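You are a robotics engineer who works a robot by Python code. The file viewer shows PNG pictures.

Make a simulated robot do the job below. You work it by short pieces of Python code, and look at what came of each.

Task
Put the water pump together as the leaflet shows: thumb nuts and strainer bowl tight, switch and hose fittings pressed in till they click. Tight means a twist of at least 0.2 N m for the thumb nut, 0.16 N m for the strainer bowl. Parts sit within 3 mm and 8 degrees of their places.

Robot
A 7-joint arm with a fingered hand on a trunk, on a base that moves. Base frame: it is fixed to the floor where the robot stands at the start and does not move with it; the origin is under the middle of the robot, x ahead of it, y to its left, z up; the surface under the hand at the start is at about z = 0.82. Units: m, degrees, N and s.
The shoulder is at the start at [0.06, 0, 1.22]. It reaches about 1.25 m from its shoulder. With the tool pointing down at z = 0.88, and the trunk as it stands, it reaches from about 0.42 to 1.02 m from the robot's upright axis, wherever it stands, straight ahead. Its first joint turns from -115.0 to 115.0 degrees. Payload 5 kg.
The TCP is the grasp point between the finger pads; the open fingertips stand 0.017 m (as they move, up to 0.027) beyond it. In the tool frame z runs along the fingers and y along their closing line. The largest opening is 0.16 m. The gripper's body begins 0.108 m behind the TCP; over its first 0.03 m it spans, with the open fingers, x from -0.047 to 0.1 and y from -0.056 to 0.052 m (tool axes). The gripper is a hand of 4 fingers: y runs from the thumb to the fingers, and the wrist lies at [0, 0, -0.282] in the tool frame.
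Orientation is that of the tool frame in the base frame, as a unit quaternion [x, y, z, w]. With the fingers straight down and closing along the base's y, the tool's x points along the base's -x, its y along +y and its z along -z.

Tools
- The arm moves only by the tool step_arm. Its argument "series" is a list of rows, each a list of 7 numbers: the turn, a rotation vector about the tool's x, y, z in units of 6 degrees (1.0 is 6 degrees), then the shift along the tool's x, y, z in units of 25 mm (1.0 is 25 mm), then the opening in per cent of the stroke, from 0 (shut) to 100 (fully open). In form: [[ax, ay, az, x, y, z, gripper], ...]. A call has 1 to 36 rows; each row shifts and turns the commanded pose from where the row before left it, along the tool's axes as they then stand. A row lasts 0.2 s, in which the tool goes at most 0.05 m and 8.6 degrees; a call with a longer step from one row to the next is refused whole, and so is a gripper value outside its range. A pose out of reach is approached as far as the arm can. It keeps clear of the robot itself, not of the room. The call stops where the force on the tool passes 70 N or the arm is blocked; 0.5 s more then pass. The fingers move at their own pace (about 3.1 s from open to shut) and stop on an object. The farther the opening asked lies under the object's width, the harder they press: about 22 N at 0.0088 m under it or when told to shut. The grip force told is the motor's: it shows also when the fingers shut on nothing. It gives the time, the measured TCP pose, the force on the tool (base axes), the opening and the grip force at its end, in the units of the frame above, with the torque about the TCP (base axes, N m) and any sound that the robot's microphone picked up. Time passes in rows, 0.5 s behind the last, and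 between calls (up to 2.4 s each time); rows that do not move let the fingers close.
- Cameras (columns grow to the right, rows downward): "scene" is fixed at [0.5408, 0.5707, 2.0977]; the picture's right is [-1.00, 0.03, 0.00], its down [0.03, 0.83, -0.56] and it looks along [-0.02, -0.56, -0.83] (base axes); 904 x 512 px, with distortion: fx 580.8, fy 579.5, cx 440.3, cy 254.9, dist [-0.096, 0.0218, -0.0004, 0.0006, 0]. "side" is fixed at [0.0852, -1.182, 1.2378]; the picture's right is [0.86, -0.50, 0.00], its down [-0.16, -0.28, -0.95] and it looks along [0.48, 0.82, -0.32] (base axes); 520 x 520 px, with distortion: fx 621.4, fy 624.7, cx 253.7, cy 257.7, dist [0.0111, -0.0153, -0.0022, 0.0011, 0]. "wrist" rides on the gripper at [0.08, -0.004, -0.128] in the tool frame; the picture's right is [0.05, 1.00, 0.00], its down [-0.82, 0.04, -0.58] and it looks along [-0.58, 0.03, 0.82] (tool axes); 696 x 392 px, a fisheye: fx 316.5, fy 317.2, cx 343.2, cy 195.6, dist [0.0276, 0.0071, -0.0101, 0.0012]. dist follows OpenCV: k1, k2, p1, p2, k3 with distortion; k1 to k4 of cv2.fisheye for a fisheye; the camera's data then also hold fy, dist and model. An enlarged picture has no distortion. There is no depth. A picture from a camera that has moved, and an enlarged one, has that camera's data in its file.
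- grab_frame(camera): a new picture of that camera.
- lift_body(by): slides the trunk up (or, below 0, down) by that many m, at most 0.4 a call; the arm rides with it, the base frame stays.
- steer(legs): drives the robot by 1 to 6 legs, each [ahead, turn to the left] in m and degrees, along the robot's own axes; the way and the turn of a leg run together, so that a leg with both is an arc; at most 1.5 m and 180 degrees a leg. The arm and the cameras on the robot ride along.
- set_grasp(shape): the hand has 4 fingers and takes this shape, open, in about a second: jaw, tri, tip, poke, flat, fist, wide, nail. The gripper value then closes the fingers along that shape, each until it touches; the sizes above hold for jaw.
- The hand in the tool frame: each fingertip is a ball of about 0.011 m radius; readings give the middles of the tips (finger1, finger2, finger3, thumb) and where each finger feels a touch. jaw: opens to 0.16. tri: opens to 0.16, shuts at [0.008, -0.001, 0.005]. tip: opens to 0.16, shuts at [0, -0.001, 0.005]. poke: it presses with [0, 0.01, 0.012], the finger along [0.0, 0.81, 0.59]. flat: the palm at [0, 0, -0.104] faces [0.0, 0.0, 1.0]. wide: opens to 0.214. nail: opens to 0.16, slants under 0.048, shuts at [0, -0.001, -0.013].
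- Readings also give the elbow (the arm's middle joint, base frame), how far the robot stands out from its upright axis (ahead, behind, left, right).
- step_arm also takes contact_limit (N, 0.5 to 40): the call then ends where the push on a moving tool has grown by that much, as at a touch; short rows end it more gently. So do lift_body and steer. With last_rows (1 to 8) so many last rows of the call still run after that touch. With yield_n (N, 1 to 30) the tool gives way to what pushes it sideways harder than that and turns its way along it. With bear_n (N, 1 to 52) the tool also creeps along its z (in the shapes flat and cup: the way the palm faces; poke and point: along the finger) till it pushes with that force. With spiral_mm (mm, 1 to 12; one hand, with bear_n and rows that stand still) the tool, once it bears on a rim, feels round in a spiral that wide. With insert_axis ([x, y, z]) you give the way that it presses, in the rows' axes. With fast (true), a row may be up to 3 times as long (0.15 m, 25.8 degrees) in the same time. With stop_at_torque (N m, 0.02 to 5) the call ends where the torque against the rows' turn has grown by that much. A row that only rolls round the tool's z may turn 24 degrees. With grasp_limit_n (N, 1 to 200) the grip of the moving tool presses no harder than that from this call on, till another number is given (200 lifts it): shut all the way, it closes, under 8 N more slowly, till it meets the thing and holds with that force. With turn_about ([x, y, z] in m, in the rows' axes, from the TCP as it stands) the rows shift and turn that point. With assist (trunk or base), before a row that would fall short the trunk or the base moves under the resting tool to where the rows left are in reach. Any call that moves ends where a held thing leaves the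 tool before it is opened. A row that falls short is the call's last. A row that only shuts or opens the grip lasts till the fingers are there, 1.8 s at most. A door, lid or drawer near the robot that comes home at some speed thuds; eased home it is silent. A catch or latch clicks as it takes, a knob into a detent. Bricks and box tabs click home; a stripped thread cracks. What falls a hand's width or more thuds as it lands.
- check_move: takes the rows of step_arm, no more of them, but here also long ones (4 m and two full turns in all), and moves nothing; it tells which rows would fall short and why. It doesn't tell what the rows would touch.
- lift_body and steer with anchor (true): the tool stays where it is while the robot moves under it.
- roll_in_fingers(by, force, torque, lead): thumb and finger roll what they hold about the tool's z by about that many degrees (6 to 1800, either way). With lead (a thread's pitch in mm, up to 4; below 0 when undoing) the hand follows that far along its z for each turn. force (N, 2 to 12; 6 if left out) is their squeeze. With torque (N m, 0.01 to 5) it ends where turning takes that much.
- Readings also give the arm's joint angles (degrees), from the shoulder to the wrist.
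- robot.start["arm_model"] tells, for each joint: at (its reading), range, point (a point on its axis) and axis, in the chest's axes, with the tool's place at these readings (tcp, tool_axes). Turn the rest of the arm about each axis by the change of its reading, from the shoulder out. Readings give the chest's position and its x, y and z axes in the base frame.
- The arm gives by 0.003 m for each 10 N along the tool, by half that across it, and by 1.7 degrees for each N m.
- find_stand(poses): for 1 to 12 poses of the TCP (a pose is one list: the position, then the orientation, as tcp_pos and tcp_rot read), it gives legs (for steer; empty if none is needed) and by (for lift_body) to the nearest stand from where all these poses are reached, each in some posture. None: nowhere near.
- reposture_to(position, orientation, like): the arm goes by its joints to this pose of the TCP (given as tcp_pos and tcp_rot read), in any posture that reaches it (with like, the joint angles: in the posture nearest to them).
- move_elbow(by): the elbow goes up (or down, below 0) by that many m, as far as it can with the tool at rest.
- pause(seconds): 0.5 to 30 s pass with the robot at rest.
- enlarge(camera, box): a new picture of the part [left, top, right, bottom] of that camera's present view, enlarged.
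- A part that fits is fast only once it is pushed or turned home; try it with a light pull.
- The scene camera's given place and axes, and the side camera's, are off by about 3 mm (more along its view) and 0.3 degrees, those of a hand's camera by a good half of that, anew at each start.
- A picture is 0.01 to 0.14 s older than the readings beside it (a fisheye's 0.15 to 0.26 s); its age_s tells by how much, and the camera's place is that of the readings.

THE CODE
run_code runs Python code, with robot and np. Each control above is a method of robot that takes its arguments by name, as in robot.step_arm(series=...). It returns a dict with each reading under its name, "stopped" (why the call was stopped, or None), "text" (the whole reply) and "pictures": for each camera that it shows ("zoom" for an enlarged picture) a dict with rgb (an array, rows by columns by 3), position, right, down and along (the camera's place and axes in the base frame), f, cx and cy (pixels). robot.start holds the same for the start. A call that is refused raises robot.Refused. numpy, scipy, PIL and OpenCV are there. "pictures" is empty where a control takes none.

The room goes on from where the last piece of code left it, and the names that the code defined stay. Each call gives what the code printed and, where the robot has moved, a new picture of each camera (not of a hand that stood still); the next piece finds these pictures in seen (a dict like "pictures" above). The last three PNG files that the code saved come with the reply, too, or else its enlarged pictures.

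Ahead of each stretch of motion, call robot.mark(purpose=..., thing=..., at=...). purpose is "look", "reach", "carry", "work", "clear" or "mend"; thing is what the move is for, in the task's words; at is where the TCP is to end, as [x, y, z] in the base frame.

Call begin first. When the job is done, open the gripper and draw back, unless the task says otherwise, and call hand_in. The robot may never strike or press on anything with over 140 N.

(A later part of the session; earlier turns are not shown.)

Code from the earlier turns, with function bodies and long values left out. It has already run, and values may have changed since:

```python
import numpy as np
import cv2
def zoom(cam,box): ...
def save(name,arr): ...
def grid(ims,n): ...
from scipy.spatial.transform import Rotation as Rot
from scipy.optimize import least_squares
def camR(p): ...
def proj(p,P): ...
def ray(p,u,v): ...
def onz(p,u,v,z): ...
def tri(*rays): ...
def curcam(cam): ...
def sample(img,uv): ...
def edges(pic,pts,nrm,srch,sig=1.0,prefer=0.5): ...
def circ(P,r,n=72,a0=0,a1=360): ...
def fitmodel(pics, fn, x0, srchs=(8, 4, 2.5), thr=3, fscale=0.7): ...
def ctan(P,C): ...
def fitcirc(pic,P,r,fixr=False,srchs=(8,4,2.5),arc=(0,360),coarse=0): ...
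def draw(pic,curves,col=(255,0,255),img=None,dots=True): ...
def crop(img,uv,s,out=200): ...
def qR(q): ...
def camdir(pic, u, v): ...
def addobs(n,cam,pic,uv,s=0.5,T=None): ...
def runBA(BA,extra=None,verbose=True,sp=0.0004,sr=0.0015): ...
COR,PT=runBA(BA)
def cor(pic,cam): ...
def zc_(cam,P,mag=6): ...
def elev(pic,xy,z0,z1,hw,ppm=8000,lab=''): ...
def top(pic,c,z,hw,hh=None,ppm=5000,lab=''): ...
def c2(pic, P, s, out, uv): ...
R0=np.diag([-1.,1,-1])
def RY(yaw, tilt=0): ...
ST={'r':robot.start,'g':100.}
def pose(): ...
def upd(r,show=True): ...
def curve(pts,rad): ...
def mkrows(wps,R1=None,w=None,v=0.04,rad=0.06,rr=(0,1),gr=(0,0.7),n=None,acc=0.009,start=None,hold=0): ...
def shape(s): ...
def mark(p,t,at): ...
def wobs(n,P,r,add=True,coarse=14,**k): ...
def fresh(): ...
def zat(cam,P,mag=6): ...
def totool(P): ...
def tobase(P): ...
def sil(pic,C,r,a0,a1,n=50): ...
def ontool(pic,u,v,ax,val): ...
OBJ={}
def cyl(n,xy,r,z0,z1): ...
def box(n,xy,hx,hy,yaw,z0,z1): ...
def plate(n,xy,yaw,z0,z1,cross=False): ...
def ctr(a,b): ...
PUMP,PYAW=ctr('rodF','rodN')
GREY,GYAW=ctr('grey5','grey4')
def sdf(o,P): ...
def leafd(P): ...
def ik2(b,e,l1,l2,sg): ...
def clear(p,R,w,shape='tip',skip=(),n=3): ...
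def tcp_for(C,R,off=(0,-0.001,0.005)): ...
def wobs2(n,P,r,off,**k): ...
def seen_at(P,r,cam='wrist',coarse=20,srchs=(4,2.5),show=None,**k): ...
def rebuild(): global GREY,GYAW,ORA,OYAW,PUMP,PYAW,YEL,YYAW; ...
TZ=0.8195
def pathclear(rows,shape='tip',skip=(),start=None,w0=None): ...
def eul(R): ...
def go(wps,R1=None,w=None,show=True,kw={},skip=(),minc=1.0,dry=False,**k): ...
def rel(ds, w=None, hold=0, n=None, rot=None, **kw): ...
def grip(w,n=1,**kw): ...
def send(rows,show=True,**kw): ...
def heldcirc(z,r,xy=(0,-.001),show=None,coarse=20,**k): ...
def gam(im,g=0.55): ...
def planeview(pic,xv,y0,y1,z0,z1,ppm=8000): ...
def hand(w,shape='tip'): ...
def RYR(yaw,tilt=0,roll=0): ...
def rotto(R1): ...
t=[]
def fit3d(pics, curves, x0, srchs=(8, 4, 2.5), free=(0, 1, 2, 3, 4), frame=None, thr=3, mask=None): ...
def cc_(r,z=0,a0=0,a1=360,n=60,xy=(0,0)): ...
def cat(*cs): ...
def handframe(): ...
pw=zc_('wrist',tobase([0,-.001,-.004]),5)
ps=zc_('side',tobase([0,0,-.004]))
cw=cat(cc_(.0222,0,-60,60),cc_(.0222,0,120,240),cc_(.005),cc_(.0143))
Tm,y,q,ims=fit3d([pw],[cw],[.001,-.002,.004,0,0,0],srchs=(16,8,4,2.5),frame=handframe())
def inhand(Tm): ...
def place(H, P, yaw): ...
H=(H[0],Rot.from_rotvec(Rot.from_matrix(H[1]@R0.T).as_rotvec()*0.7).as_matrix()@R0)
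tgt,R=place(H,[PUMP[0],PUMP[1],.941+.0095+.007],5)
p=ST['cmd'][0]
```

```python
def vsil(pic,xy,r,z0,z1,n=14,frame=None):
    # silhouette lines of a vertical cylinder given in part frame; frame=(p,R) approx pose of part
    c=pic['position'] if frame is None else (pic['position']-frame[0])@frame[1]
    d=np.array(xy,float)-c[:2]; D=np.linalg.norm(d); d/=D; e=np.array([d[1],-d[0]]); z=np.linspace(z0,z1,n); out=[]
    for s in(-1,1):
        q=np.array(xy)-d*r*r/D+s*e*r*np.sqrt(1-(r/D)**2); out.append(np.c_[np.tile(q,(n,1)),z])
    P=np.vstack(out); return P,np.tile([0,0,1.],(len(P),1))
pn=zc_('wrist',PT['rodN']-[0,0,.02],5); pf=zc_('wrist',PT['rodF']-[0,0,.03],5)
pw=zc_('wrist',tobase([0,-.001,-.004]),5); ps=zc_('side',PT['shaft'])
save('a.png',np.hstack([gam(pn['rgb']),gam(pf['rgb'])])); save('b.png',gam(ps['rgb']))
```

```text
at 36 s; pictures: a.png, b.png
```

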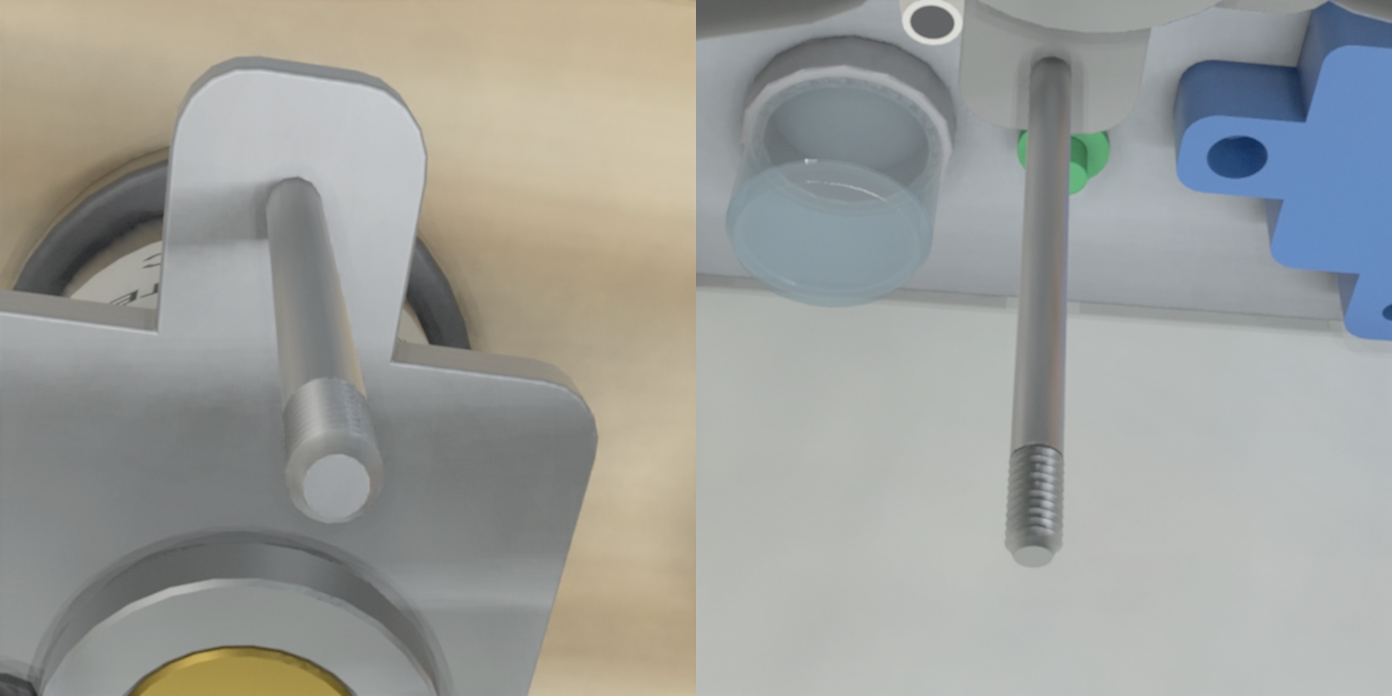

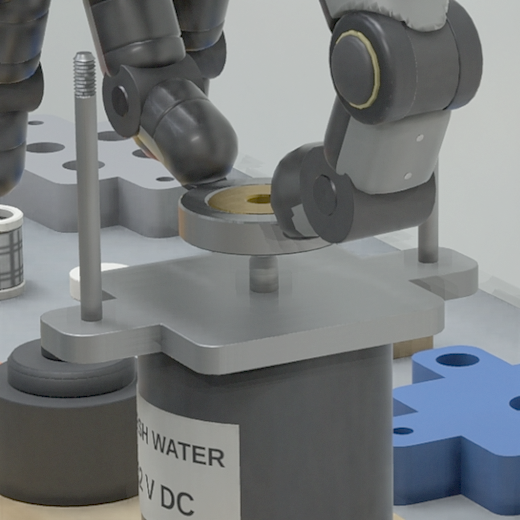

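```python
RTOP=1.0032
def rodsfit(zvis=(0.96,0.99),guess=None,show=True,which='NF'):
    g=np.r_[PUMP[:2],RTOP] if guess is None else np.array(guess); Rz=Rot.from_euler('z',PYAW,degrees=True).as_matrix()
    pics=[];cur=[];tips=[]
    for s in(-1,1):
        P=g+Rz@[s*.052,0,0]; pic=zc_('wrist',P-[0,0,.012],6); C,r,q=fitcirc(pic,P,.002,fixr=True,coarse=45,srchs=(4,2.5)); tips.append(ray(pic,*proj(pic,C)[0])); pics.append(pic)
        cur.append(cat(cc_(.002,0,n=30,xy=(s*.052,0)),vsil(pic,(s*.052,0),.00275,zvis[0]-RTOP,zvis[1]-RTOP,frame=(g,Rz))) if zvis else cc_(.002,0,n=30,xy=(s*.052,0)))
    def at(z): return [o+d*(z-o[2])/d[2] for o,d in tips]
    a,b=at(RTOP); o=tips[0][0]; z=o[2]+(RTOP-o[2])*.104/np.linalg.norm(b-a); a,b=at(z); c=(a+b)/2; yaw=np.arctan2(*(b-a)[1::-1])
    Tm,y,q,ims=fit3d(pics,cur,[*c,0,0,yaw],srchs=(3,2),free=(0,1,2,5),thr=1.5)
    if show: print('rods: tips',c,round(np.degrees(yaw),2),'fit',y[:3],round(np.degrees(y[5]),2),'q',round(q,2),'vs map mm',np.round((y[:3]-np.r_[PUMP[:2],RTOP])*1000,1))
    return y[:3],np.degrees(y[5]),ims
c,yw,ims=rodsfit()
Tm,y,q,im2=fit3d([pw],[cw],[.0007,-.0021,.0047,-.02,.02,0],srchs=(8,4,2.5),frame=handframe())
print(y[:3],np.degrees(y[3:]),q,Tm[0],Tm[1][:,2])
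save('a.png',np.hstack([cv2.resize(gam(i),(500,500)) for i in ims+im2]))
bot=Tm[0]-Tm[1][:,2]*.0095; print('cam bottom - shaft top',(bot-(c-[0,0,RTOP-.941]))*1000)
```

```text
rods: tips [ 0.5408 -0.3158  1.0042] 0.35 fit [ 0.5408 -0.3158  1.0042] 0.35 q 0.88 vs map mm [-0.7  0.2  1. ]
[-0.0031 -0.0011  0.0094] [-2.8289  4.1153  0.    ] 0.44166666666666665 [ 0.5377 -0.316   0.9631] [0.05   0.0366 0.9981]
cam bottom - shaft top [-3.5523 -0.5666 11.5936]
at 36 s; pictures: a.png
```

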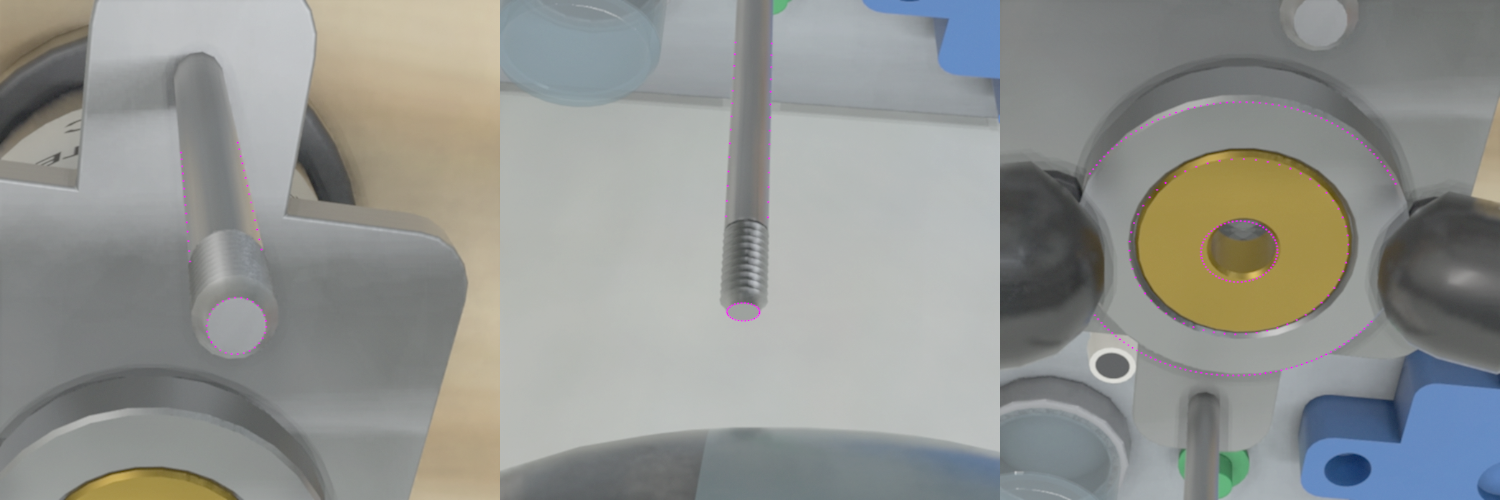

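```python
OFF={'t':None,'d':np.zeros(3)}   # map = reading - d, valid for one resting pose
def curoff(): return OFF['d'] if OFF['t']==ST['r']['clock'] else np.zeros(3)
def setoff(d): OFF['d']=curoff()+np.array(d); OFF['t']=ST['r']['clock']
def pose(): r=ST['r']; return np.array(r['tcp_pos'],float)-curoff(),qR(r['tcp_rot'])
def zc_(cam,P,mag=6):
    if cam!='wrist': return cor(zat(cam,P,mag),cam)
    p=cor(zat(cam,np.array(P)+curoff(),mag),cam); p['position']=p['position']-curoff(); return p
setoff(c-np.r_[PUMP[:2],RTOP]); print(pose()[0],ST['cmd'][0])
pw=zc_('wrist',tobase([0,-.001,-.004]),5)
cs=cat(cc_(.0228,-.009,170,250),cc_(.0222,0,150,230),cc_(.0143,0,100,230),vsil(ps,(0,0),.0228,-.008,-.001,frame=(tobase([0,0,0]),np.eye(3)))) 
for pics,cur in(([pw],[cw]),([pw,ps],[cw,cs])):
    Tm,y,q,im2=fit3d(pics,cur,[.0007,-.0021,.0047,-.024,.022,0],srchs=(3,2.5,2),frame=handframe())
    bot=Tm[0]-Tm[1][:,2]*.0095; print(y[:3],np.degrees(y[3:]),q,Tm[0],Tm[1][:,2],'bot-shaft',(bot-np.r_[PUMP[:2],.941])*1000)
im2[1]=draw(ps,[circ([*PUMP[:2],.9314],.004,16),circ([*PUMP[:2],.941],.004,16)],(0,255,0),im2[1])
save('a.png',np.hstack([gam(im2[0]),gam(crop(im2[1],proj(ps,Tm[0])[0],240,696))]))
```

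```text
[ 0.5416 -0.3147  0.9528] [ 0.5406 -0.3139  0.9528]
[-0.0027 -0.0016  0.0095] [-3.3055  3.8039  0.    ] 0.2 [ 0.5389 -0.3167  0.9622] [0.0439 0.0444 0.998 ] bot-shaft [-3.0017 -1.1137 11.7248]
[ 0.0007 -0.002   0.0044] [-0.1085  0.07    0.    ] 0.26785714285714285 [ 0.5424 -0.3168  0.9572] [-0.0162 -0.0168  0.9997] bot-shaft [ 1.0913 -0.6122  6.7049]
at 36 s; pictures: a.png
```

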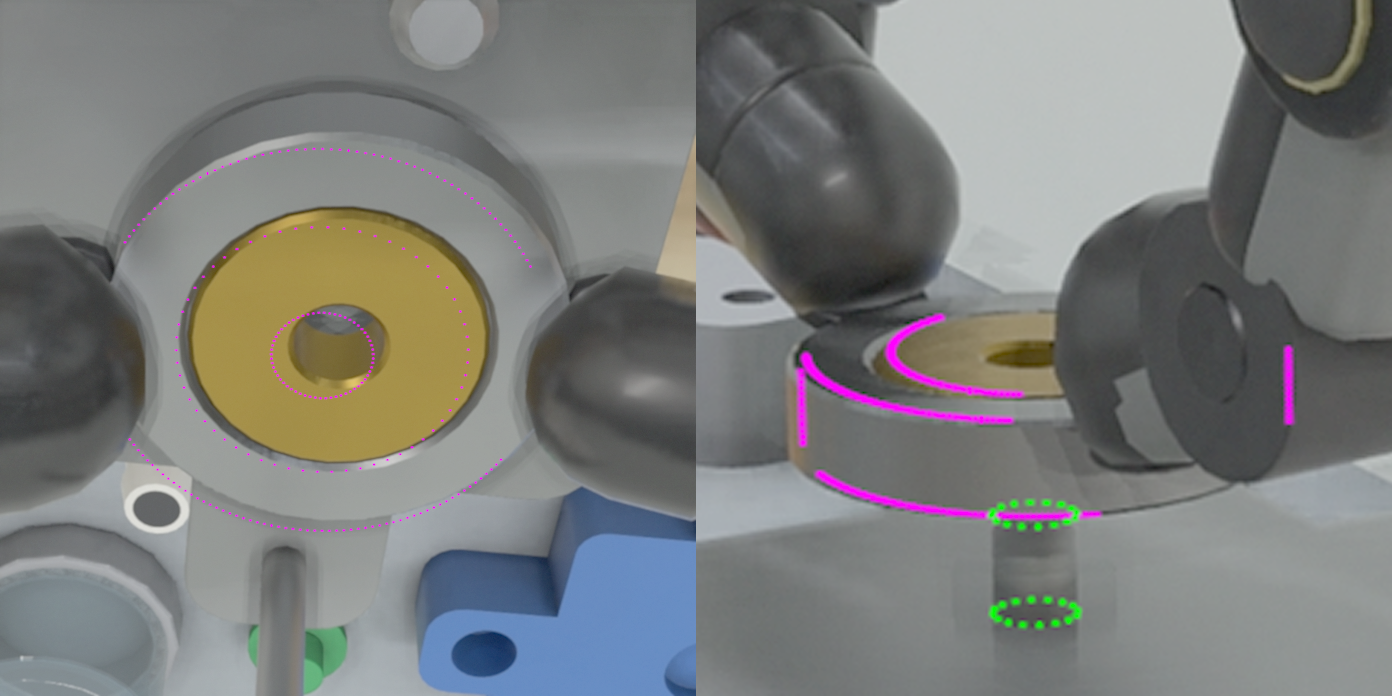

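```python
cs=cat(cc_(.0228,-.009,170,250,30),cc_(.0222,0,150,230,30),cc_(.0143,0,100,230,30))
for pics,cur in(([pw],[cw]),([pw,ps],[cw,cs])):
    Tm,y,q,im2=fit3d(pics,cur,[-.0001,-.0009,.0047,-.024,.022,0],srchs=(5,3,2),frame=handframe())
    bot=Tm[0]-Tm[1][:,2]*.0095; print(y[:3],np.degrees(y[3:]),q,Tm[0],Tm[1][:,2],'bot-shaft',(bot-np.r_[PUMP[:2],.941])*1000)
im2[1]=draw(ps,[circ([*PUMP[:2],.9314],.004,16),circ([*PUMP[:2],.941],.004,16)],(0,255,0),im2[1])
save('a.png',np.hstack([gam(im2[0]),gam(crop(im2[1],proj(ps,Tm[0])[0],240,696))]))
```

```text
[-0.0002 -0.0004  0.0041] [-1.2552  1.1386  0.    ] 0.8375 [ 0.5414 -0.3152  0.9569] [0.0007 0.0048 1.    ] bot-shaft [-0.1152  0.7146  6.38  ]
[ 0.     -0.0004  0.0038] [-1.1181  0.8594  0.    ] 0.8090909090909091 [ 0.5416 -0.3152  0.9566] [-0.0039  0.002   1.    ] bot-shaft [0.1324 0.7695 6.0567]
at 36 s; pictures: a.png
```

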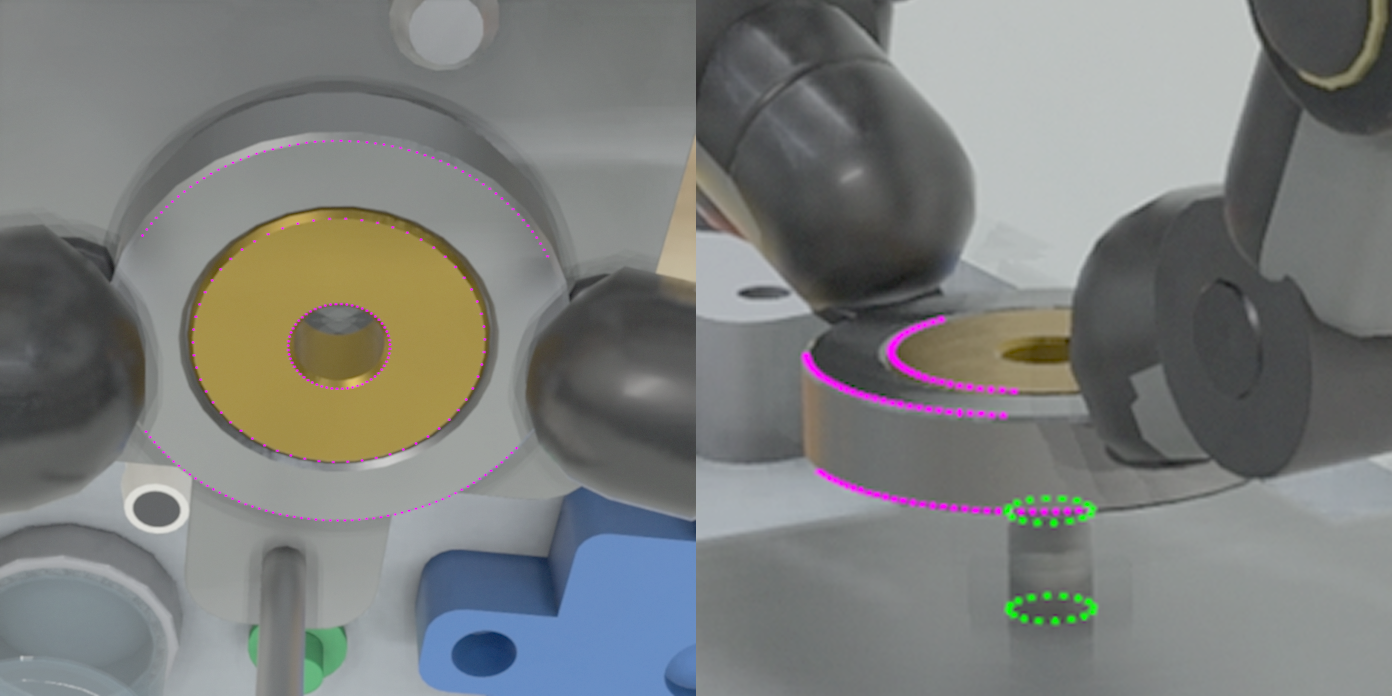

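```python
rel([([-.0001,-.0007,-.004],2),([0,0,-.014],7)],contact_limit=3,hold=1)
ps=zc_('side',PT['shaft']); b=zat('wrist',tobase([0,0,-.01]),4)
save('a.png',np.hstack([gam(cv2.resize(ps['rgb'],(696,696))),gam(b['rgb'])]))
```

```text
t 38.7 p [ 0.5413 -0.3164  0.9377] ypr [ 4.92 -1.07  0.99] F [-1.3, -0.3, -1.3] T [-0.01, -0.03, -0.03] w 0.0332 ff 8.4 stop stopped in row 10: the force on the tool changed by as much as was asked; the commanded pose now lies on the row's line, as far along as the tool got
    fingertips: [[0.03, 0.0955, 0.0038], [0.0007, 0.0286, -0.0108], [-0.0302, 0.0947, 0.0039], [0.0007, -0.0296, -0.014]]
    touch: [-, [-0.0014, 0.023, -0.0006], -, [0.0, -0.0212, -0.0012]]
    joint angles: [52.8, 36.8, 23.0, 117.4, -24.5, 30.1, -107.5]
    joints allow a turn about the tool's z of: [360.0, -100.0]
    stopped in row 10: the force on the tool changed by as much as was asked; the commanded pose now lies on the row's line, as far along as the tool got
    meas-cmd mm [ 0.8 -1.8  2.9] cmd ypr [ 4.98 -0.88  0.96]
at 39 s; pictures: scene, wrist, side, a.png
```

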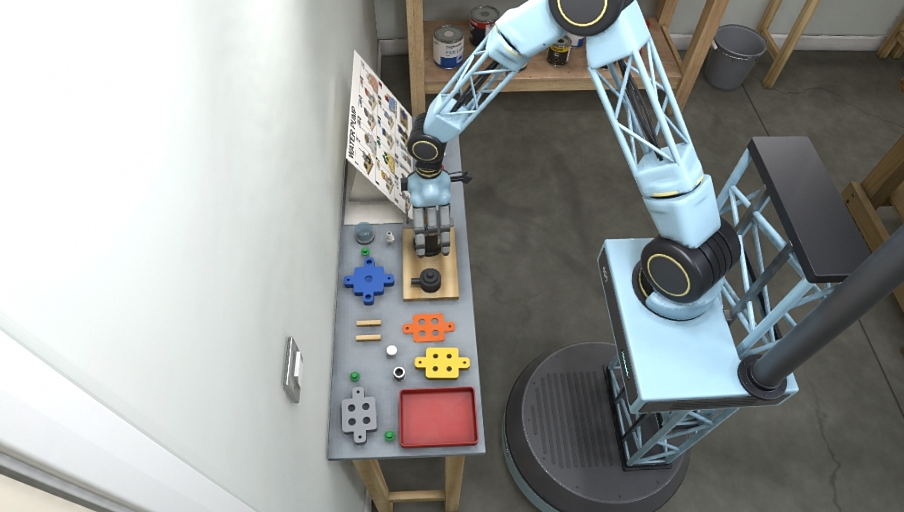

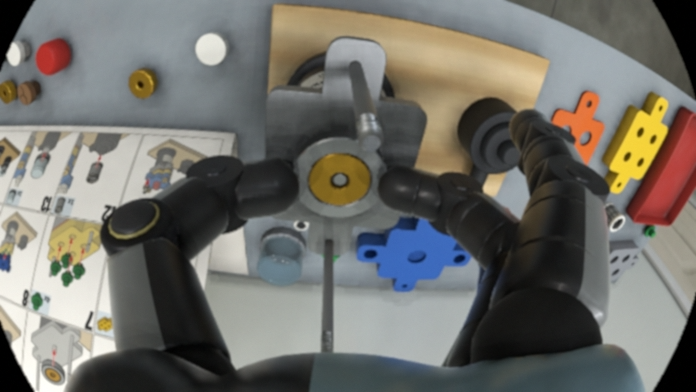

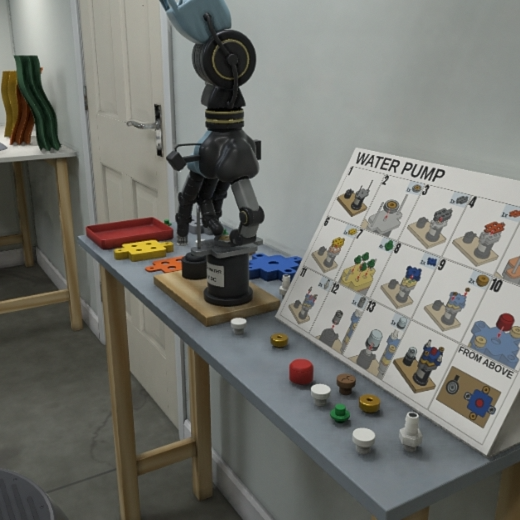

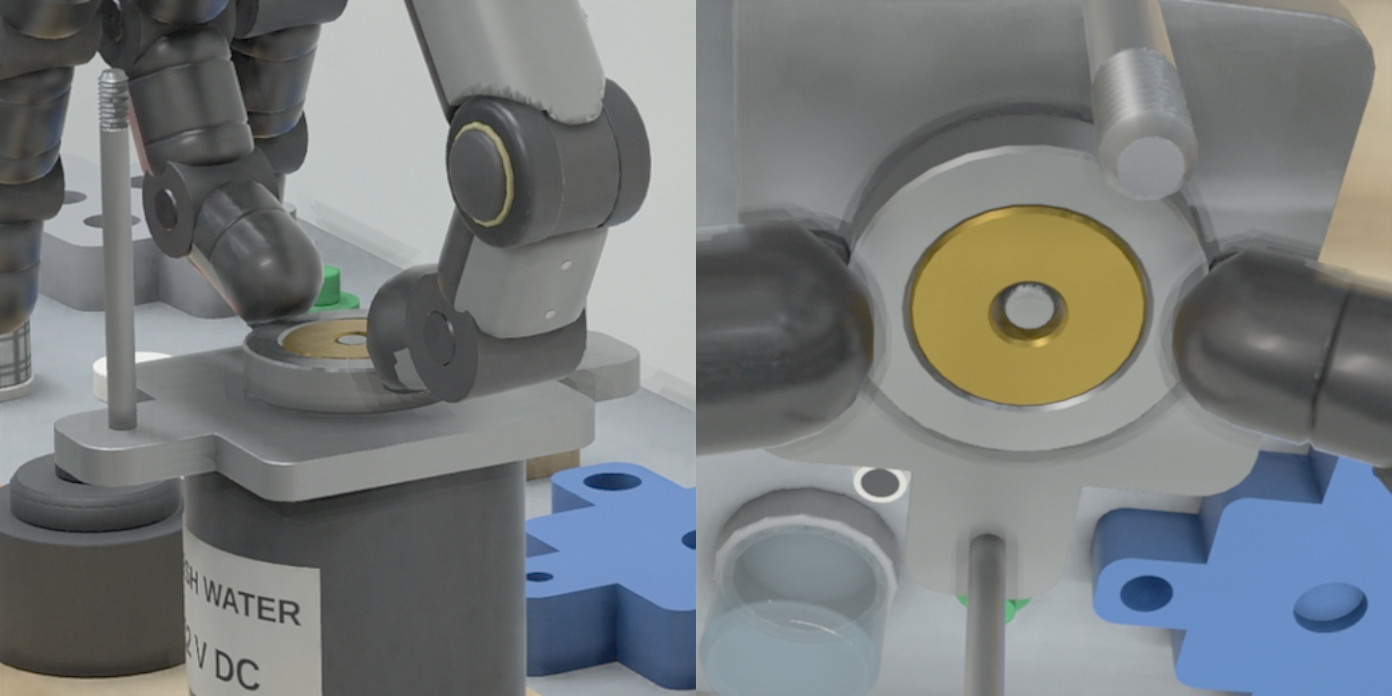

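```python
import re
def send(rows,show=True,**kw):
    r=robot.step_arm(series=rows,**kw); ST['g']=rows[-1][6]; p,R=ST['cmd']; track=[(p,R)]
    for x in rows: p=p+R@np.array(x[3:6])*.025; R=R@Rot.from_rotvec(np.radians(np.array(x[:3])*6)).as_matrix(); track.append((p,R))
    upd(r,show); m=pose()[0]; s=r['stopped'] or ''
    if 'now the measured one' in s: p,R=pose()
    elif 'row' in s and not('bear_n' in kw or 'yield_n' in kw):
        i=int(re.search(r'row (\d+)',s).group(1)); ST['g']=rows[i-1][6]
        while i>1 and np.linalg.norm(track[i][0]-track[i-1][0])<1e-6: i-=1
        a,b=track[i-1][0],track[i][0]; u=(b-a)/max(np.linalg.norm(b-a),1e-9); p=a+u*((m-a)@u); R=track[i][1]
    elif 'yield_n' in kw or 'spiral_mm' in kw or s: p=m
    elif 'bear_n' in kw: p=np.r_[p[:2],m[2]-0.0003*r['force'][2]]
    if show: print('    meas-cmd mm',np.round((m-p)*1000,1),'cmd ypr',eul(R))
    ST['cmd']=(p,R); return r
ST['cmd']=(np.r_[ST['cmd'][0][:2],.9372],ST['cmd'][1])
OBJ['cam']=[];cyl('cam',PUMP,.0228,.9314,.941)
NA=np.degrees(np.arctan2(50,100)); print(NA)
for tilt in(0,6,10,14):
    R=RY(GYAW-90+NA,tilt); p=tcp_for([*GREY[:2],TZ+.0145],R,(0,0,.005))
    print(tilt,clear(p,R,.108,'tip',n=6))
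    Rp=Rot.from_euler('z',PYAW-GYAW,degrees=True).as_matrix()@R; pp=tcp_for([*PUMP[:2],.9314+.0145],Rp,(0,0,.005))
    print('   at pump',clear(pp,Rp,.088,'tip',n=5))
```

```text
26.56505117707799
0 [(-6.2, 'lightswitch'), (2.6, 'tray'), (3.8, 'wall'), (4.0, 'grey'), (13.2, 'g3'), (17.5, 'g2')]
   at pump [(6.4, 'flange'), (9.5, 'rodN'), (10.4, 'rodF'), (15.8, 'motor'), (20.4, 'cam')]
6 [(0.1, 'tray'), (3.9, 'grey'), (13.0, 'g3'), (13.5, 'wall'), (17.2, 'g2'), (18.6, 'trayfloor')]
   at pump [(6.3, 'flange'), (9.4, 'rodN'), (10.3, 'rodF'), (15.8, 'motor'), (20.4, 'cam')]
10 [(-2.0, 'tray'), (3.8, 'grey'), (12.8, 'g3'), (15.0, 'wall'), (16.3, 'trayfloor'), (16.6, 'g2')]
   at pump [(6.2, 'flange'), (8.4, 'rodN'), (10.3, 'rodF'), (15.7, 'motor'), (20.4, 'cam')]
14 [(-3.8, 'tray'), (3.5, 'grey'), (12.3, 'g3'), (14.0, 'trayfloor'), (15.1, 'g2'), (16.5, 'wall')]
   at pump [(6.2, 'flange'), (7.4, 'rodN'), (10.2, 'rodF'), (15.7, 'motor'), (20.4, 'cam')]
at 39 s; pictures: none, as the robot has not moved
```

```python
p=ST['cmd'][0]
mark('clear','cam bearing',p+[0,0,.03])
grip(.046,grasp_limit_n=22)
Rg=RYR(GYAW-90+NA,6,2); tgt=tcp_for([*GREY[:2],.852+.008],Rg,(0,0,.005))
mark('reach','grey housing',tgt-[0,0,.025])
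go([p+[0,0.0,.045],p+[.02,.09,.06],tgt+[-.015,-.02,.06],tgt],Rg,w=.108,rad=[.03,.1,.05],rr=(.2,.8),gr=(.12,.6),hold=3,skip=['cam'],minc=0)
```

```text
t 40.2 p [ 0.5413 -0.3165  0.9376] ypr [ 4.92 -1.07  0.99] F [-0.4, -0.5, -0.9] T [-0.01, 0.04, -0.02] w 0.0467 ff 0.0 stop None
    mean force: [-0.07, -0.09, -0.11]
    fingertips: [[0.0304, 0.125, -0.0135], [0.0008, 0.0336, -0.0101], [-0.0299, 0.1239, -0.0131], [-0.0006, -0.0343, -0.0143]]
    joint angles: [52.7, 36.8, 22.9, 117.3, -24.5, 30.1, -107.5]
    joints allow a turn about the tool's z of: [360.0, -100.0]
    meas-cmd mm [ 0.8 -1.9  0.4] cmd ypr [ 4.98 -0.88  0.96]
rows 22 target [0.7083 0.1427 0.865 ] clear [(8.4, 'flange', 0), (11.2, 'grey', 18), (13.2, 'rodF', 4), (14.8, 'motor', 0)]
t 44.7 p [0.7101 0.1406 0.8678] ypr [30.56 -6.33  1.84] F [-0.7, -0.6, -0.4] T [-0.02, 0.0, 0.03] w 0.1036 ff 0.0 stop None
    mean force: [-0.28, 0.27, 0.31]
    fingertips: [[0.0297, 0.1256, -0.0147], [0.0002, 0.0636, 0.0058], [-0.0292, 0.1242, -0.016], [0.0, -0.0671, 0.0042]]
    joint angles: [7.5, 48.6, 23.5, 106.9, -32.8, 25.2, -83.4]
    joints allow a turn about the tool's z of: [340.0, -110.0]
    meas-cmd mm [ 1.8 -2.1  2.8] cmd ypr [30.8  -6.    2.01]
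at 45 s; pictures: scene, wrist, side
```

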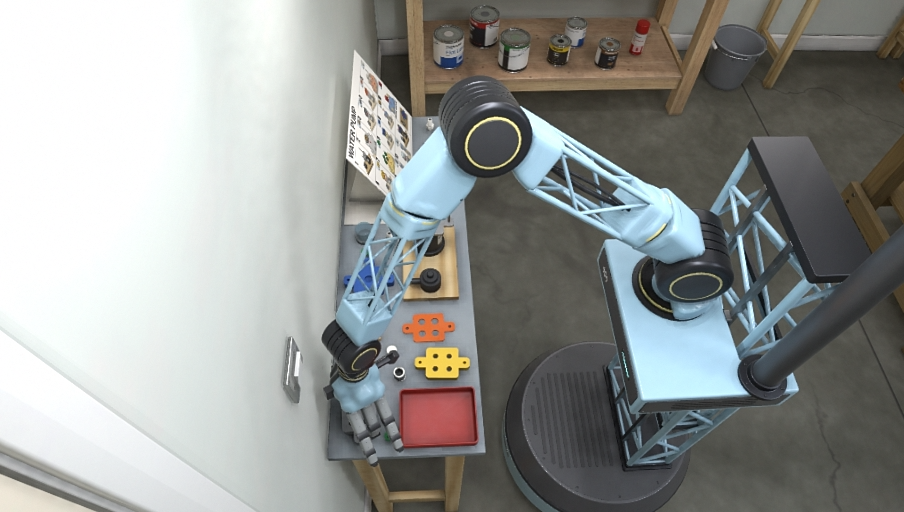

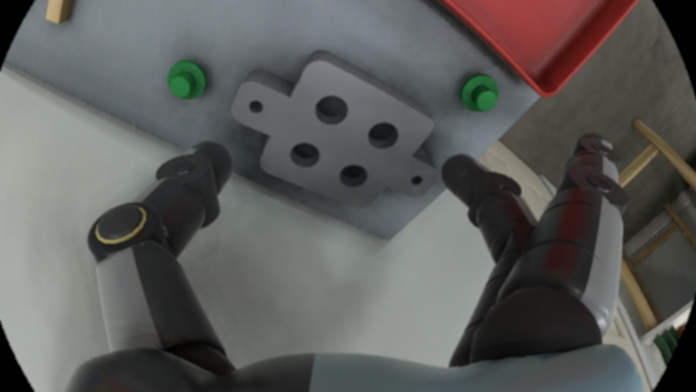

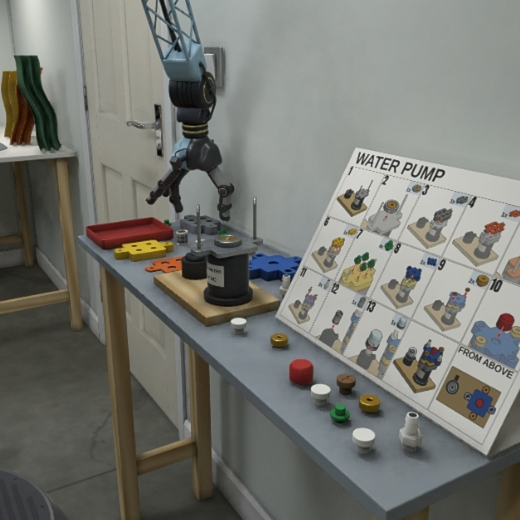

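```python
HOLES={'grey':[((-.052,0),.0037),((.052,0),.0037)]+[((a,b),.0085) for a in(-.016,.016) for b in(-.016,.016)],
 'orange':[((-.052,0),.0037),((.052,0),.0037)]+[((a,b),.0085) for a in(-.016,.016) for b in(-.016,.016)],
 'yellow':[((-.052,0),.0037),((.052,0),.0037)]+[((a,b),.0064) for a in(-.016,.016) for b in(-.016,.016)],
 'blue':[((-.052,0),.0037),((.052,0),.0037),((0,-.052),.00725),((0,.052),.00725),((0,0),.0103)]}
def platefit(name,P,yaw,tilt=(0,0),use=None,free=(0,1,2,3,4,5),coarse=30,cams=('wrist',),show=True,R=None):
    R=Rot.from_euler('xyz',[tilt[0],tilt[1],yaw],degrees=True).as_matrix() if R is None else R
    hs=[h for i,h in enumerate(HOLES[name]) if use is None or i in use]; P=np.array(P,float); pics=[];cur=[];obs=[]
    for cam in cams:
      for xy,r in hs:
        C=P+R@[*xy,0]; pic=zc_(cam,C); C2,rr,q=fitcirc(pic,C,r,fixr=True,coarse=coarse if cam=='wrist' else 10,srchs=(4,2.5))
        if q>0.55: pics.append(pic); cur.append(cc_(r,0,n=40,xy=xy)); obs.append((pic,np.r_[xy,0],proj(pic,C2)[0]))
        else: print('  skip',cam,xy,round(q,2))
    x0=np.r_[P,Rot.from_matrix(R).as_euler('xyz')]; fr=list(free)
    def res(x):
        y=x0.copy(); y[fr]=x; R=Rot.from_euler('xyz',y[3:]).as_matrix(); return np.concatenate([proj(p,y[:3]+R@q)[0]-uv for p,q,uv in obs]+[(y[3:5]-x0[3:5])/.3])
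    x0[fr]=least_squares(res,x0[fr],loss='soft_l1',x_scale=1e-3).x
    Tm,y,q,ims=fit3d(pics,cur,x0,srchs=(3,2),free=free,thr=1.5)
    print(name,'fit',y[:3],np.round(np.degrees(y[3:]),2),'q',round(q,2),'n',len(pics))
    if show: save('a.png',grid([gam(crop(i,o[2],260 if i.shape[0]>600 else 90,220),.7) for i,o in zip(ims,obs)],6))
    return Tm
Tm=platefit('grey',GREY,GYAW,free=(0,1,2,5)); setoff(Tm[0]-GREY); print('off',curoff()*1000,'true-cmd',(pose()[0]-ST['cmd'][0])*1000)
```

```text
grey fit [0.7094 0.1426 0.8402] [ 0.    0.   94.45] q 1.0 n 6
off [ 0.7494 -0.6011  0.9596] true-cmd [ 1.0465 -1.5335  1.8709]
at 45 s; pictures: a.png
```

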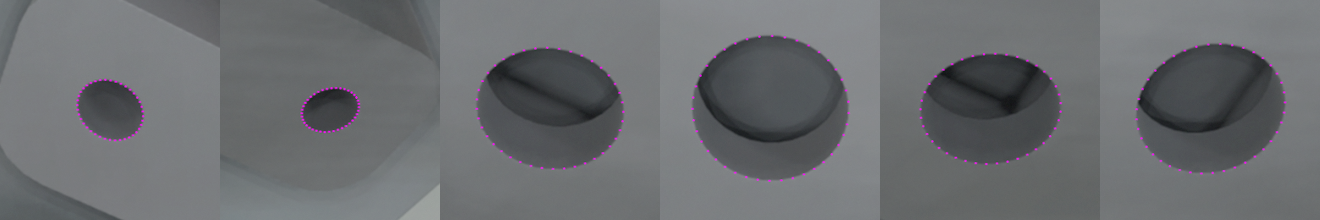

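```python
def resync(k=1.0): p,R=ST['cmd']; ST['cmd']=(p+k*(pose()[0]-p),R)
resync(.8); p,R=ST['cmd']; tgt=tcp_for([*GREY[:2],TZ+.0148],R,(0,-.0005,.005)); d=tgt-p; print(d)
r=rel([(np.r_[d[:2],-.008],2),([0,0,d[2]+.008],4)],contact_limit=4)
if not r['stopped']:
    g=.072/.0016; R=ST['cmd'][1]; up=lambda z,dx=0: [0,0,0]+[float(v) for v in R.T@np.array([dx,0,z])/.025]+[g]
    mark('carry','grey housing',[PUMP[0],PUMP[1],.951])
    send([up(-.00005)]*4+[up(.002),up(.006),up(.010),up(.012,-.002),up(.008,-.002)]+[up(0)]*3,grasp_limit_n=22)
    Tm=platefit('grey',GREY+[-.004,0,.038],GYAW,coarse=40); H=inhand(Tm); print(H[0],eul(H[1]))
```

```text
[-0.0011  0.0017 -0.0272]
t 46.3 p [0.708  0.1436 0.84  ] ypr [30.56 -6.33  1.84] F [0.7, -0.5, -0.2] T [0.0, 0.01, 0.0] w 0.1036 ff 0.1 stop None
    fingertips: [[0.0297, 0.1256, -0.0147], [0.0002, 0.0636, 0.0058], [-0.0292, 0.1242, -0.016], [0.0, -0.0671, 0.0042]]
    joint angles: [5.9, 50.8, 21.6, 106.6, -33.9, 22.9, -82.1]
    joints allow a turn about the tool's z of: [340.0, -110.0]
    meas-cmd mm [-0.   0.4  0.7] cmd ypr [30.8  -6.    2.01]
t 49.3 p [0.7036 0.1419 0.8783] ypr [30.7  -6.33  1.83] F [0.0, 0.2, -0.9] T [-0.04, -0.03, -0.01] w 0.0929 ff 21.9 stop None
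    mean force: [-0.28, 0.23, -1.1]
    fingertips: [[0.0297, 0.0941, 0.0058], [-0.0005, 0.0486, 0.0062], [-0.0301, 0.0954, 0.0037], [0.0005, -0.0548, 0.0037]]
    touch: [-, [0.002, 0.0422, 0.0057], -, [-0.0014, -0.0479, 0.0042]]
    joint angles: [7.7, 47.2, 24.0, 108.0, -32.6, 25.5, -83.1]
    joints allow a turn about the tool's z of: [340.0, -110.0]
    meas-cmd mm [-0.4 -1.3  1.2] cmd ypr [30.8  -6.    2.01]
  skip wrist (-0.052, 0) 0.15
  skip wrist (-0.016, -0.016) 0.35
grey fit [0.7047 0.1382 0.8776] [-1.52 -0.21 94.65] q 0.97 n 4
[ 0.001  -0.0037  0.0005] [-64.02   4.22  -3.37]
at 49 s; pictures: scene, wrist, side, a.png
```

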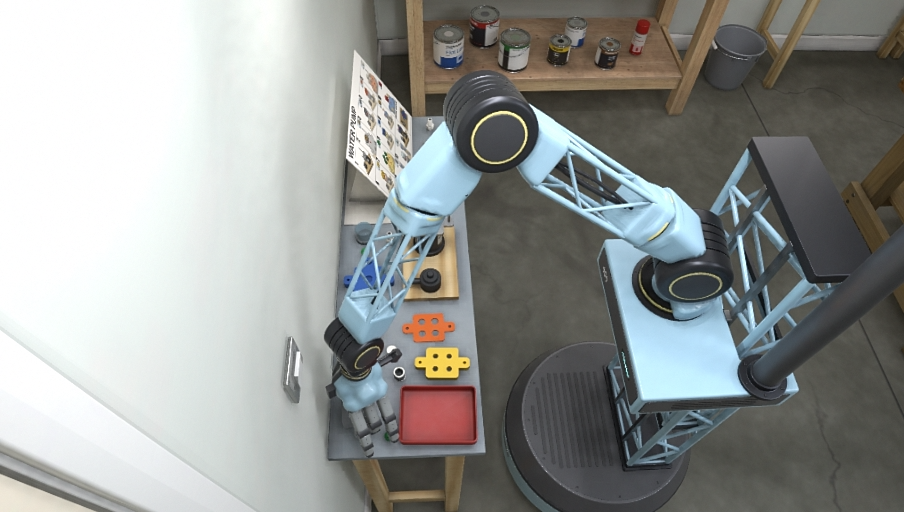

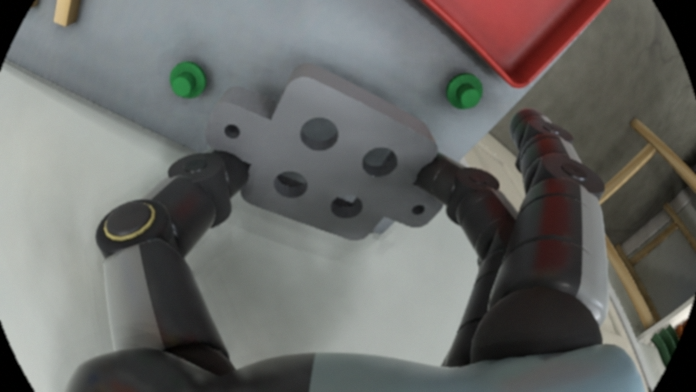

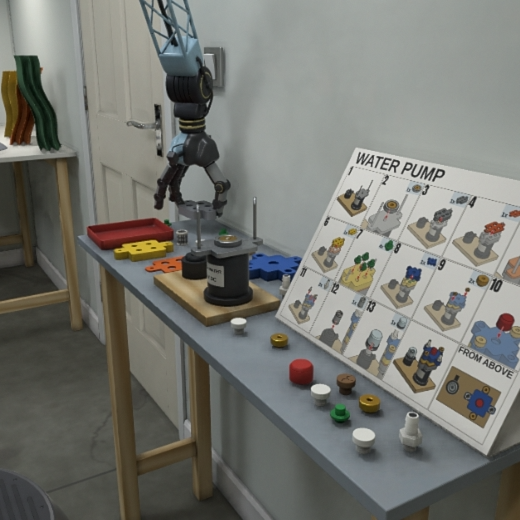

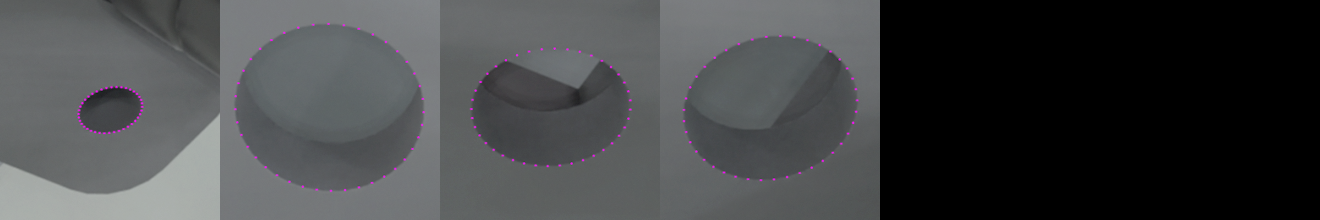

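```python
Tm=platefit('grey',Tm[0],0,R=Tm[1],coarse=8); H=inhand(Tm); print(H[0])
OBJ['grey']=[]
tgt,R=place(H,[PUMP[0],PUMP[1],RTOP+.020+.006],PYAW); print(tgt,eul(R))
p=ST['cmd'][0]
go([p+[-.07,-.03,.08],tgt+[.01,.10,.025],tgt+[0,0,.02],tgt],R,rad=[.08,.1,.015],rr=(.18,.85),v=.035,hold=3)
c,yw,ims=(None,None,None)
```

```text
grey fit [0.7046 0.1382 0.8777] [-1.45 -0.19 94.65] q 0.98 n 6
[ 0.0011 -0.0037  0.0004]
[ 0.5452 -0.3153  1.0298] [-63.65  -4.95   2.3 ]
rows 25 target [ 0.5452 -0.3153  1.0298] clear [(13.8, 'rodN', 21), (17.8, 'lightswitch', 0), (18.7, 'wall', 0), (25.7, 'rodF', 21)]
t 54.4 p [ 0.5435 -0.3169  1.0307] ypr [-63.43  -5.16   2.78] F [0.0, 0.5, -1.8] T [-0.06, 0.01, 0.03] w 0.0925 ff 21.6 stop None
    mean force: [0.03, -0.02, -1.61]
    fingertips: [[0.0297, 0.0941, 0.0058], [-0.0005, 0.0486, 0.0062], [-0.0301, 0.0954, 0.0037], [0.0005, -0.0548, 0.0037]]
    touch: [-, [0.0005, 0.0421, 0.0069], -, [-0.0011, -0.0479, 0.0045]]
    joint angles: [38.8, 24.3, 6.7, 119.8, -5.9, 30.3, -54.6]
    joints allow a turn about the tool's z of: [290.0, -170.0]
    meas-cmd mm [-1.7 -1.6  0.9] cmd ypr [-63.65  -4.95   2.3 ]
at 54 s; pictures: scene, wrist, side, a.png
```

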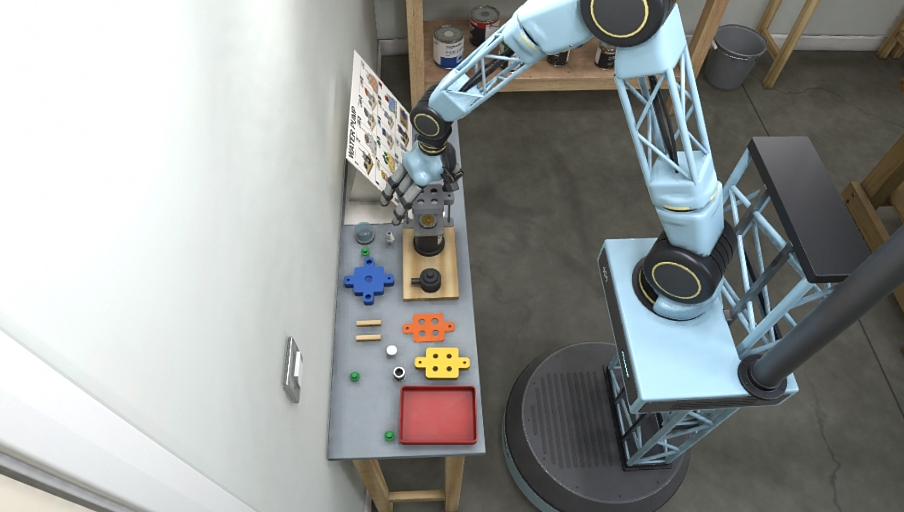

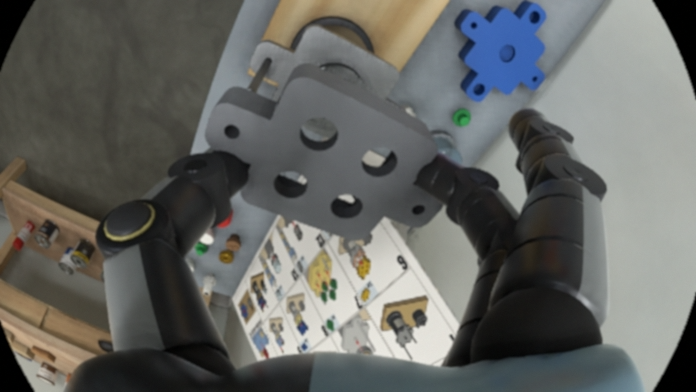

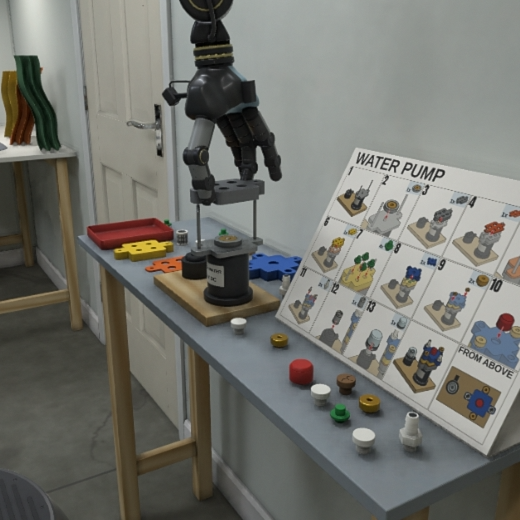

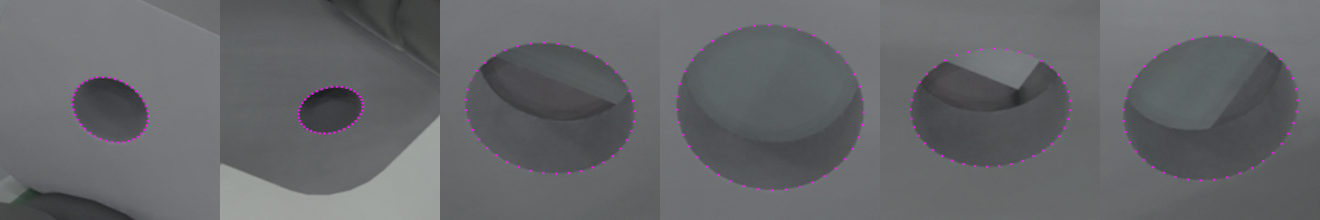

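```python
def held(name,H,cams=('scene','side'),use=None,usew=None,th=.02):
    p,R=pose(); Tw=platefit(name,p+R@H[0],0,R=R@H[1],coarse=20,show=False,use=usew)
    Ts=platefit(name,Tw[0],0,R=Tw[1],cams=cams,free=(0,1,2,5),use=use)
    setoff(Tw[0]-Ts[0]); print('off',np.round(curoff()*1000,1),'true-cmd',np.round((pose()[0]-ST['cmd'][0])*1000,1))
    e=[(Ts[0]+Ts[1]@[s*.052,0,-th]-PT[n])*1000 for s,n in((-1,'rodN'),(1,'rodF'))]; print('hole bottoms - rod tips mm',np.round(e,2))
    return Ts,np.array(e)/1000
Ts,e=held('grey',H)
ps=zc_('side',[*PUMP[:2],1.0]); pc=zc_('scene',[*PUMP[:2],1.0])
def rodov(pic): return draw(pic,[circ(PT[n],.002,8) for n in('rodN','rodF')]+[circ([0,0,0],.0037,12)@Ts[1].T+Ts[0]+Ts[1]@[s*.052,0,0] for s in(-1,1)])
save('b.png',np.hstack([gam(rodov(ps))[:513],rodov(pc)]))
```

```text
grey fit [ 0.5407 -0.3174  1.0288] [ 0.16 -0.7   0.98] q 0.97 n 6
  skip scene (0.052, 0) 0.31
  skip scene (0.016, -0.016) 0.47
  skip side (-0.052, 0) 0.5
grey fit [ 0.5418 -0.3193  1.0292] [ 0.16 -0.7   0.95] q 0.96 n 9
off [-1.1  1.9 -0.4] true-cmd [-0.7 -3.5  1.3]
hole bottoms - rod tips mm [[ 0.56 -3.8   5.42]
 [ 0.53 -2.7   6.65]]
at 54 s; pictures: a.png, b.png
```

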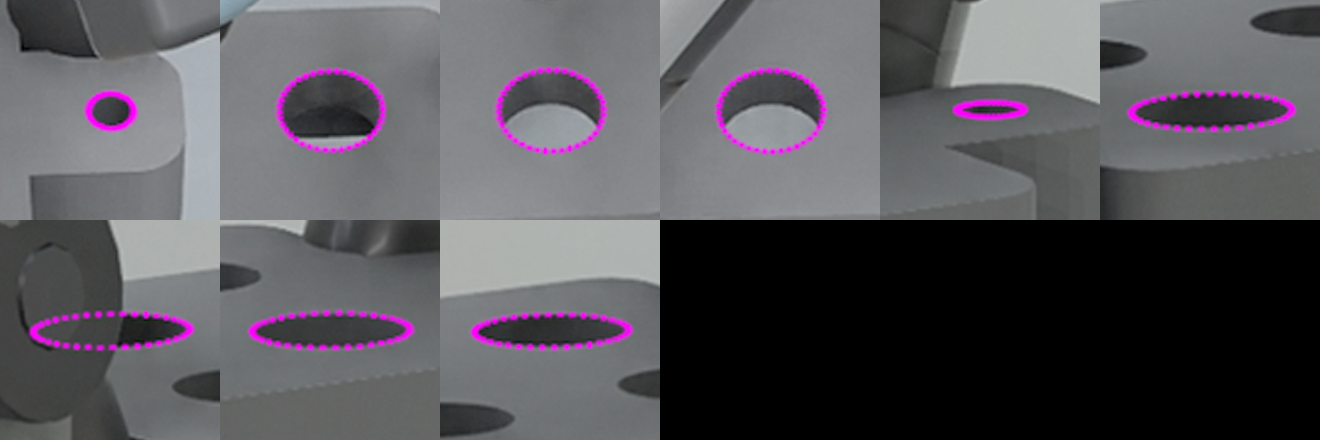

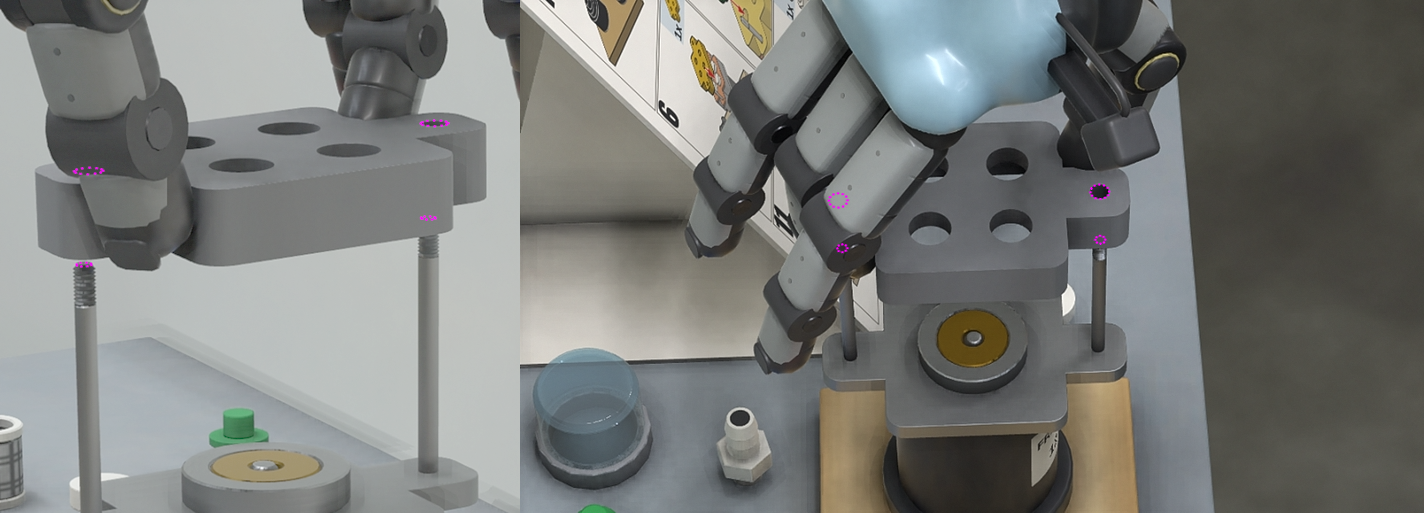

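```python
def align(Ts,P,yaw,n=3,hold=3,**kw):
    Rt=Rot.from_euler('z',yaw,degrees=True).as_matrix(); dR=Rt@Ts[1].T; p,R=pose()
    d=np.array(P)-dR@(Ts[0]-p)-p; rv=np.degrees(Rot.from_matrix(dR).as_rotvec()); print('shift mm',np.round(d*1000,2),'turn',np.round(rv,2))
    return rel([(d,n)],rot=rv,hold=hold,**kw)
H=inhand(Ts)
align(Ts,[*PUMP[:2],RTOP+.020+.003],PYAW)
Ts,e=held('grey',H)
```

```text
shift mm [-0.28  3.28 -3.05] turn [-0.17  0.69 -0.61]
t 55.7 p [ 0.5444 -0.3131  1.027 ] ypr [-64.15  -4.7    2.  ] F [-0.5, -0.7, -1.9] T [-0.01, 0.0, -0.01] w 0.0925 ff 21.5 stop None
    mean force: [-0.31, -0.25, -1.16]
    fingertips: [[0.0297, 0.0941, 0.0058], [-0.0005, 0.0486, 0.0062], [-0.0301, 0.0954, 0.0037], [0.0005, -0.0548, 0.0037]]
    touch: [-, [0.0007, 0.042, 0.0056], -, [-0.0013, -0.0482, 0.0043]]
    joint angles: [37.6, 24.6, 6.0, 119.7, -6.4, 30.9, -52.8]
    joints allow a turn about the tool's z of: [290.0, -170.0]
    meas-cmd mm [-0.6 -1.1  0.2] cmd ypr [-64.2  -4.8   1.6]
grey fit [ 0.5395 -0.3135  1.0267] [0.28 0.02 0.11] q 0.97 n 6
  skip scene (0.052, 0) 0.28
  skip scene (0.016, -0.016) 0.5
  skip side (-0.052, 0) 0.54
  skip side (0.052, 0) 0.49
grey fit [ 0.5415 -0.3156  1.0263] [0.28 0.02 0.15] q 0.94 n 8
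off [-2.   2.1  0.5] true-cmd [ 1.5 -3.2 -0.2]
hole bottoms - rod tips mm [[0.06 0.67 3.1 ]
 [0.05 0.31 3.04]]
at 56 s; pictures: scene, wrist, side, a.png
```

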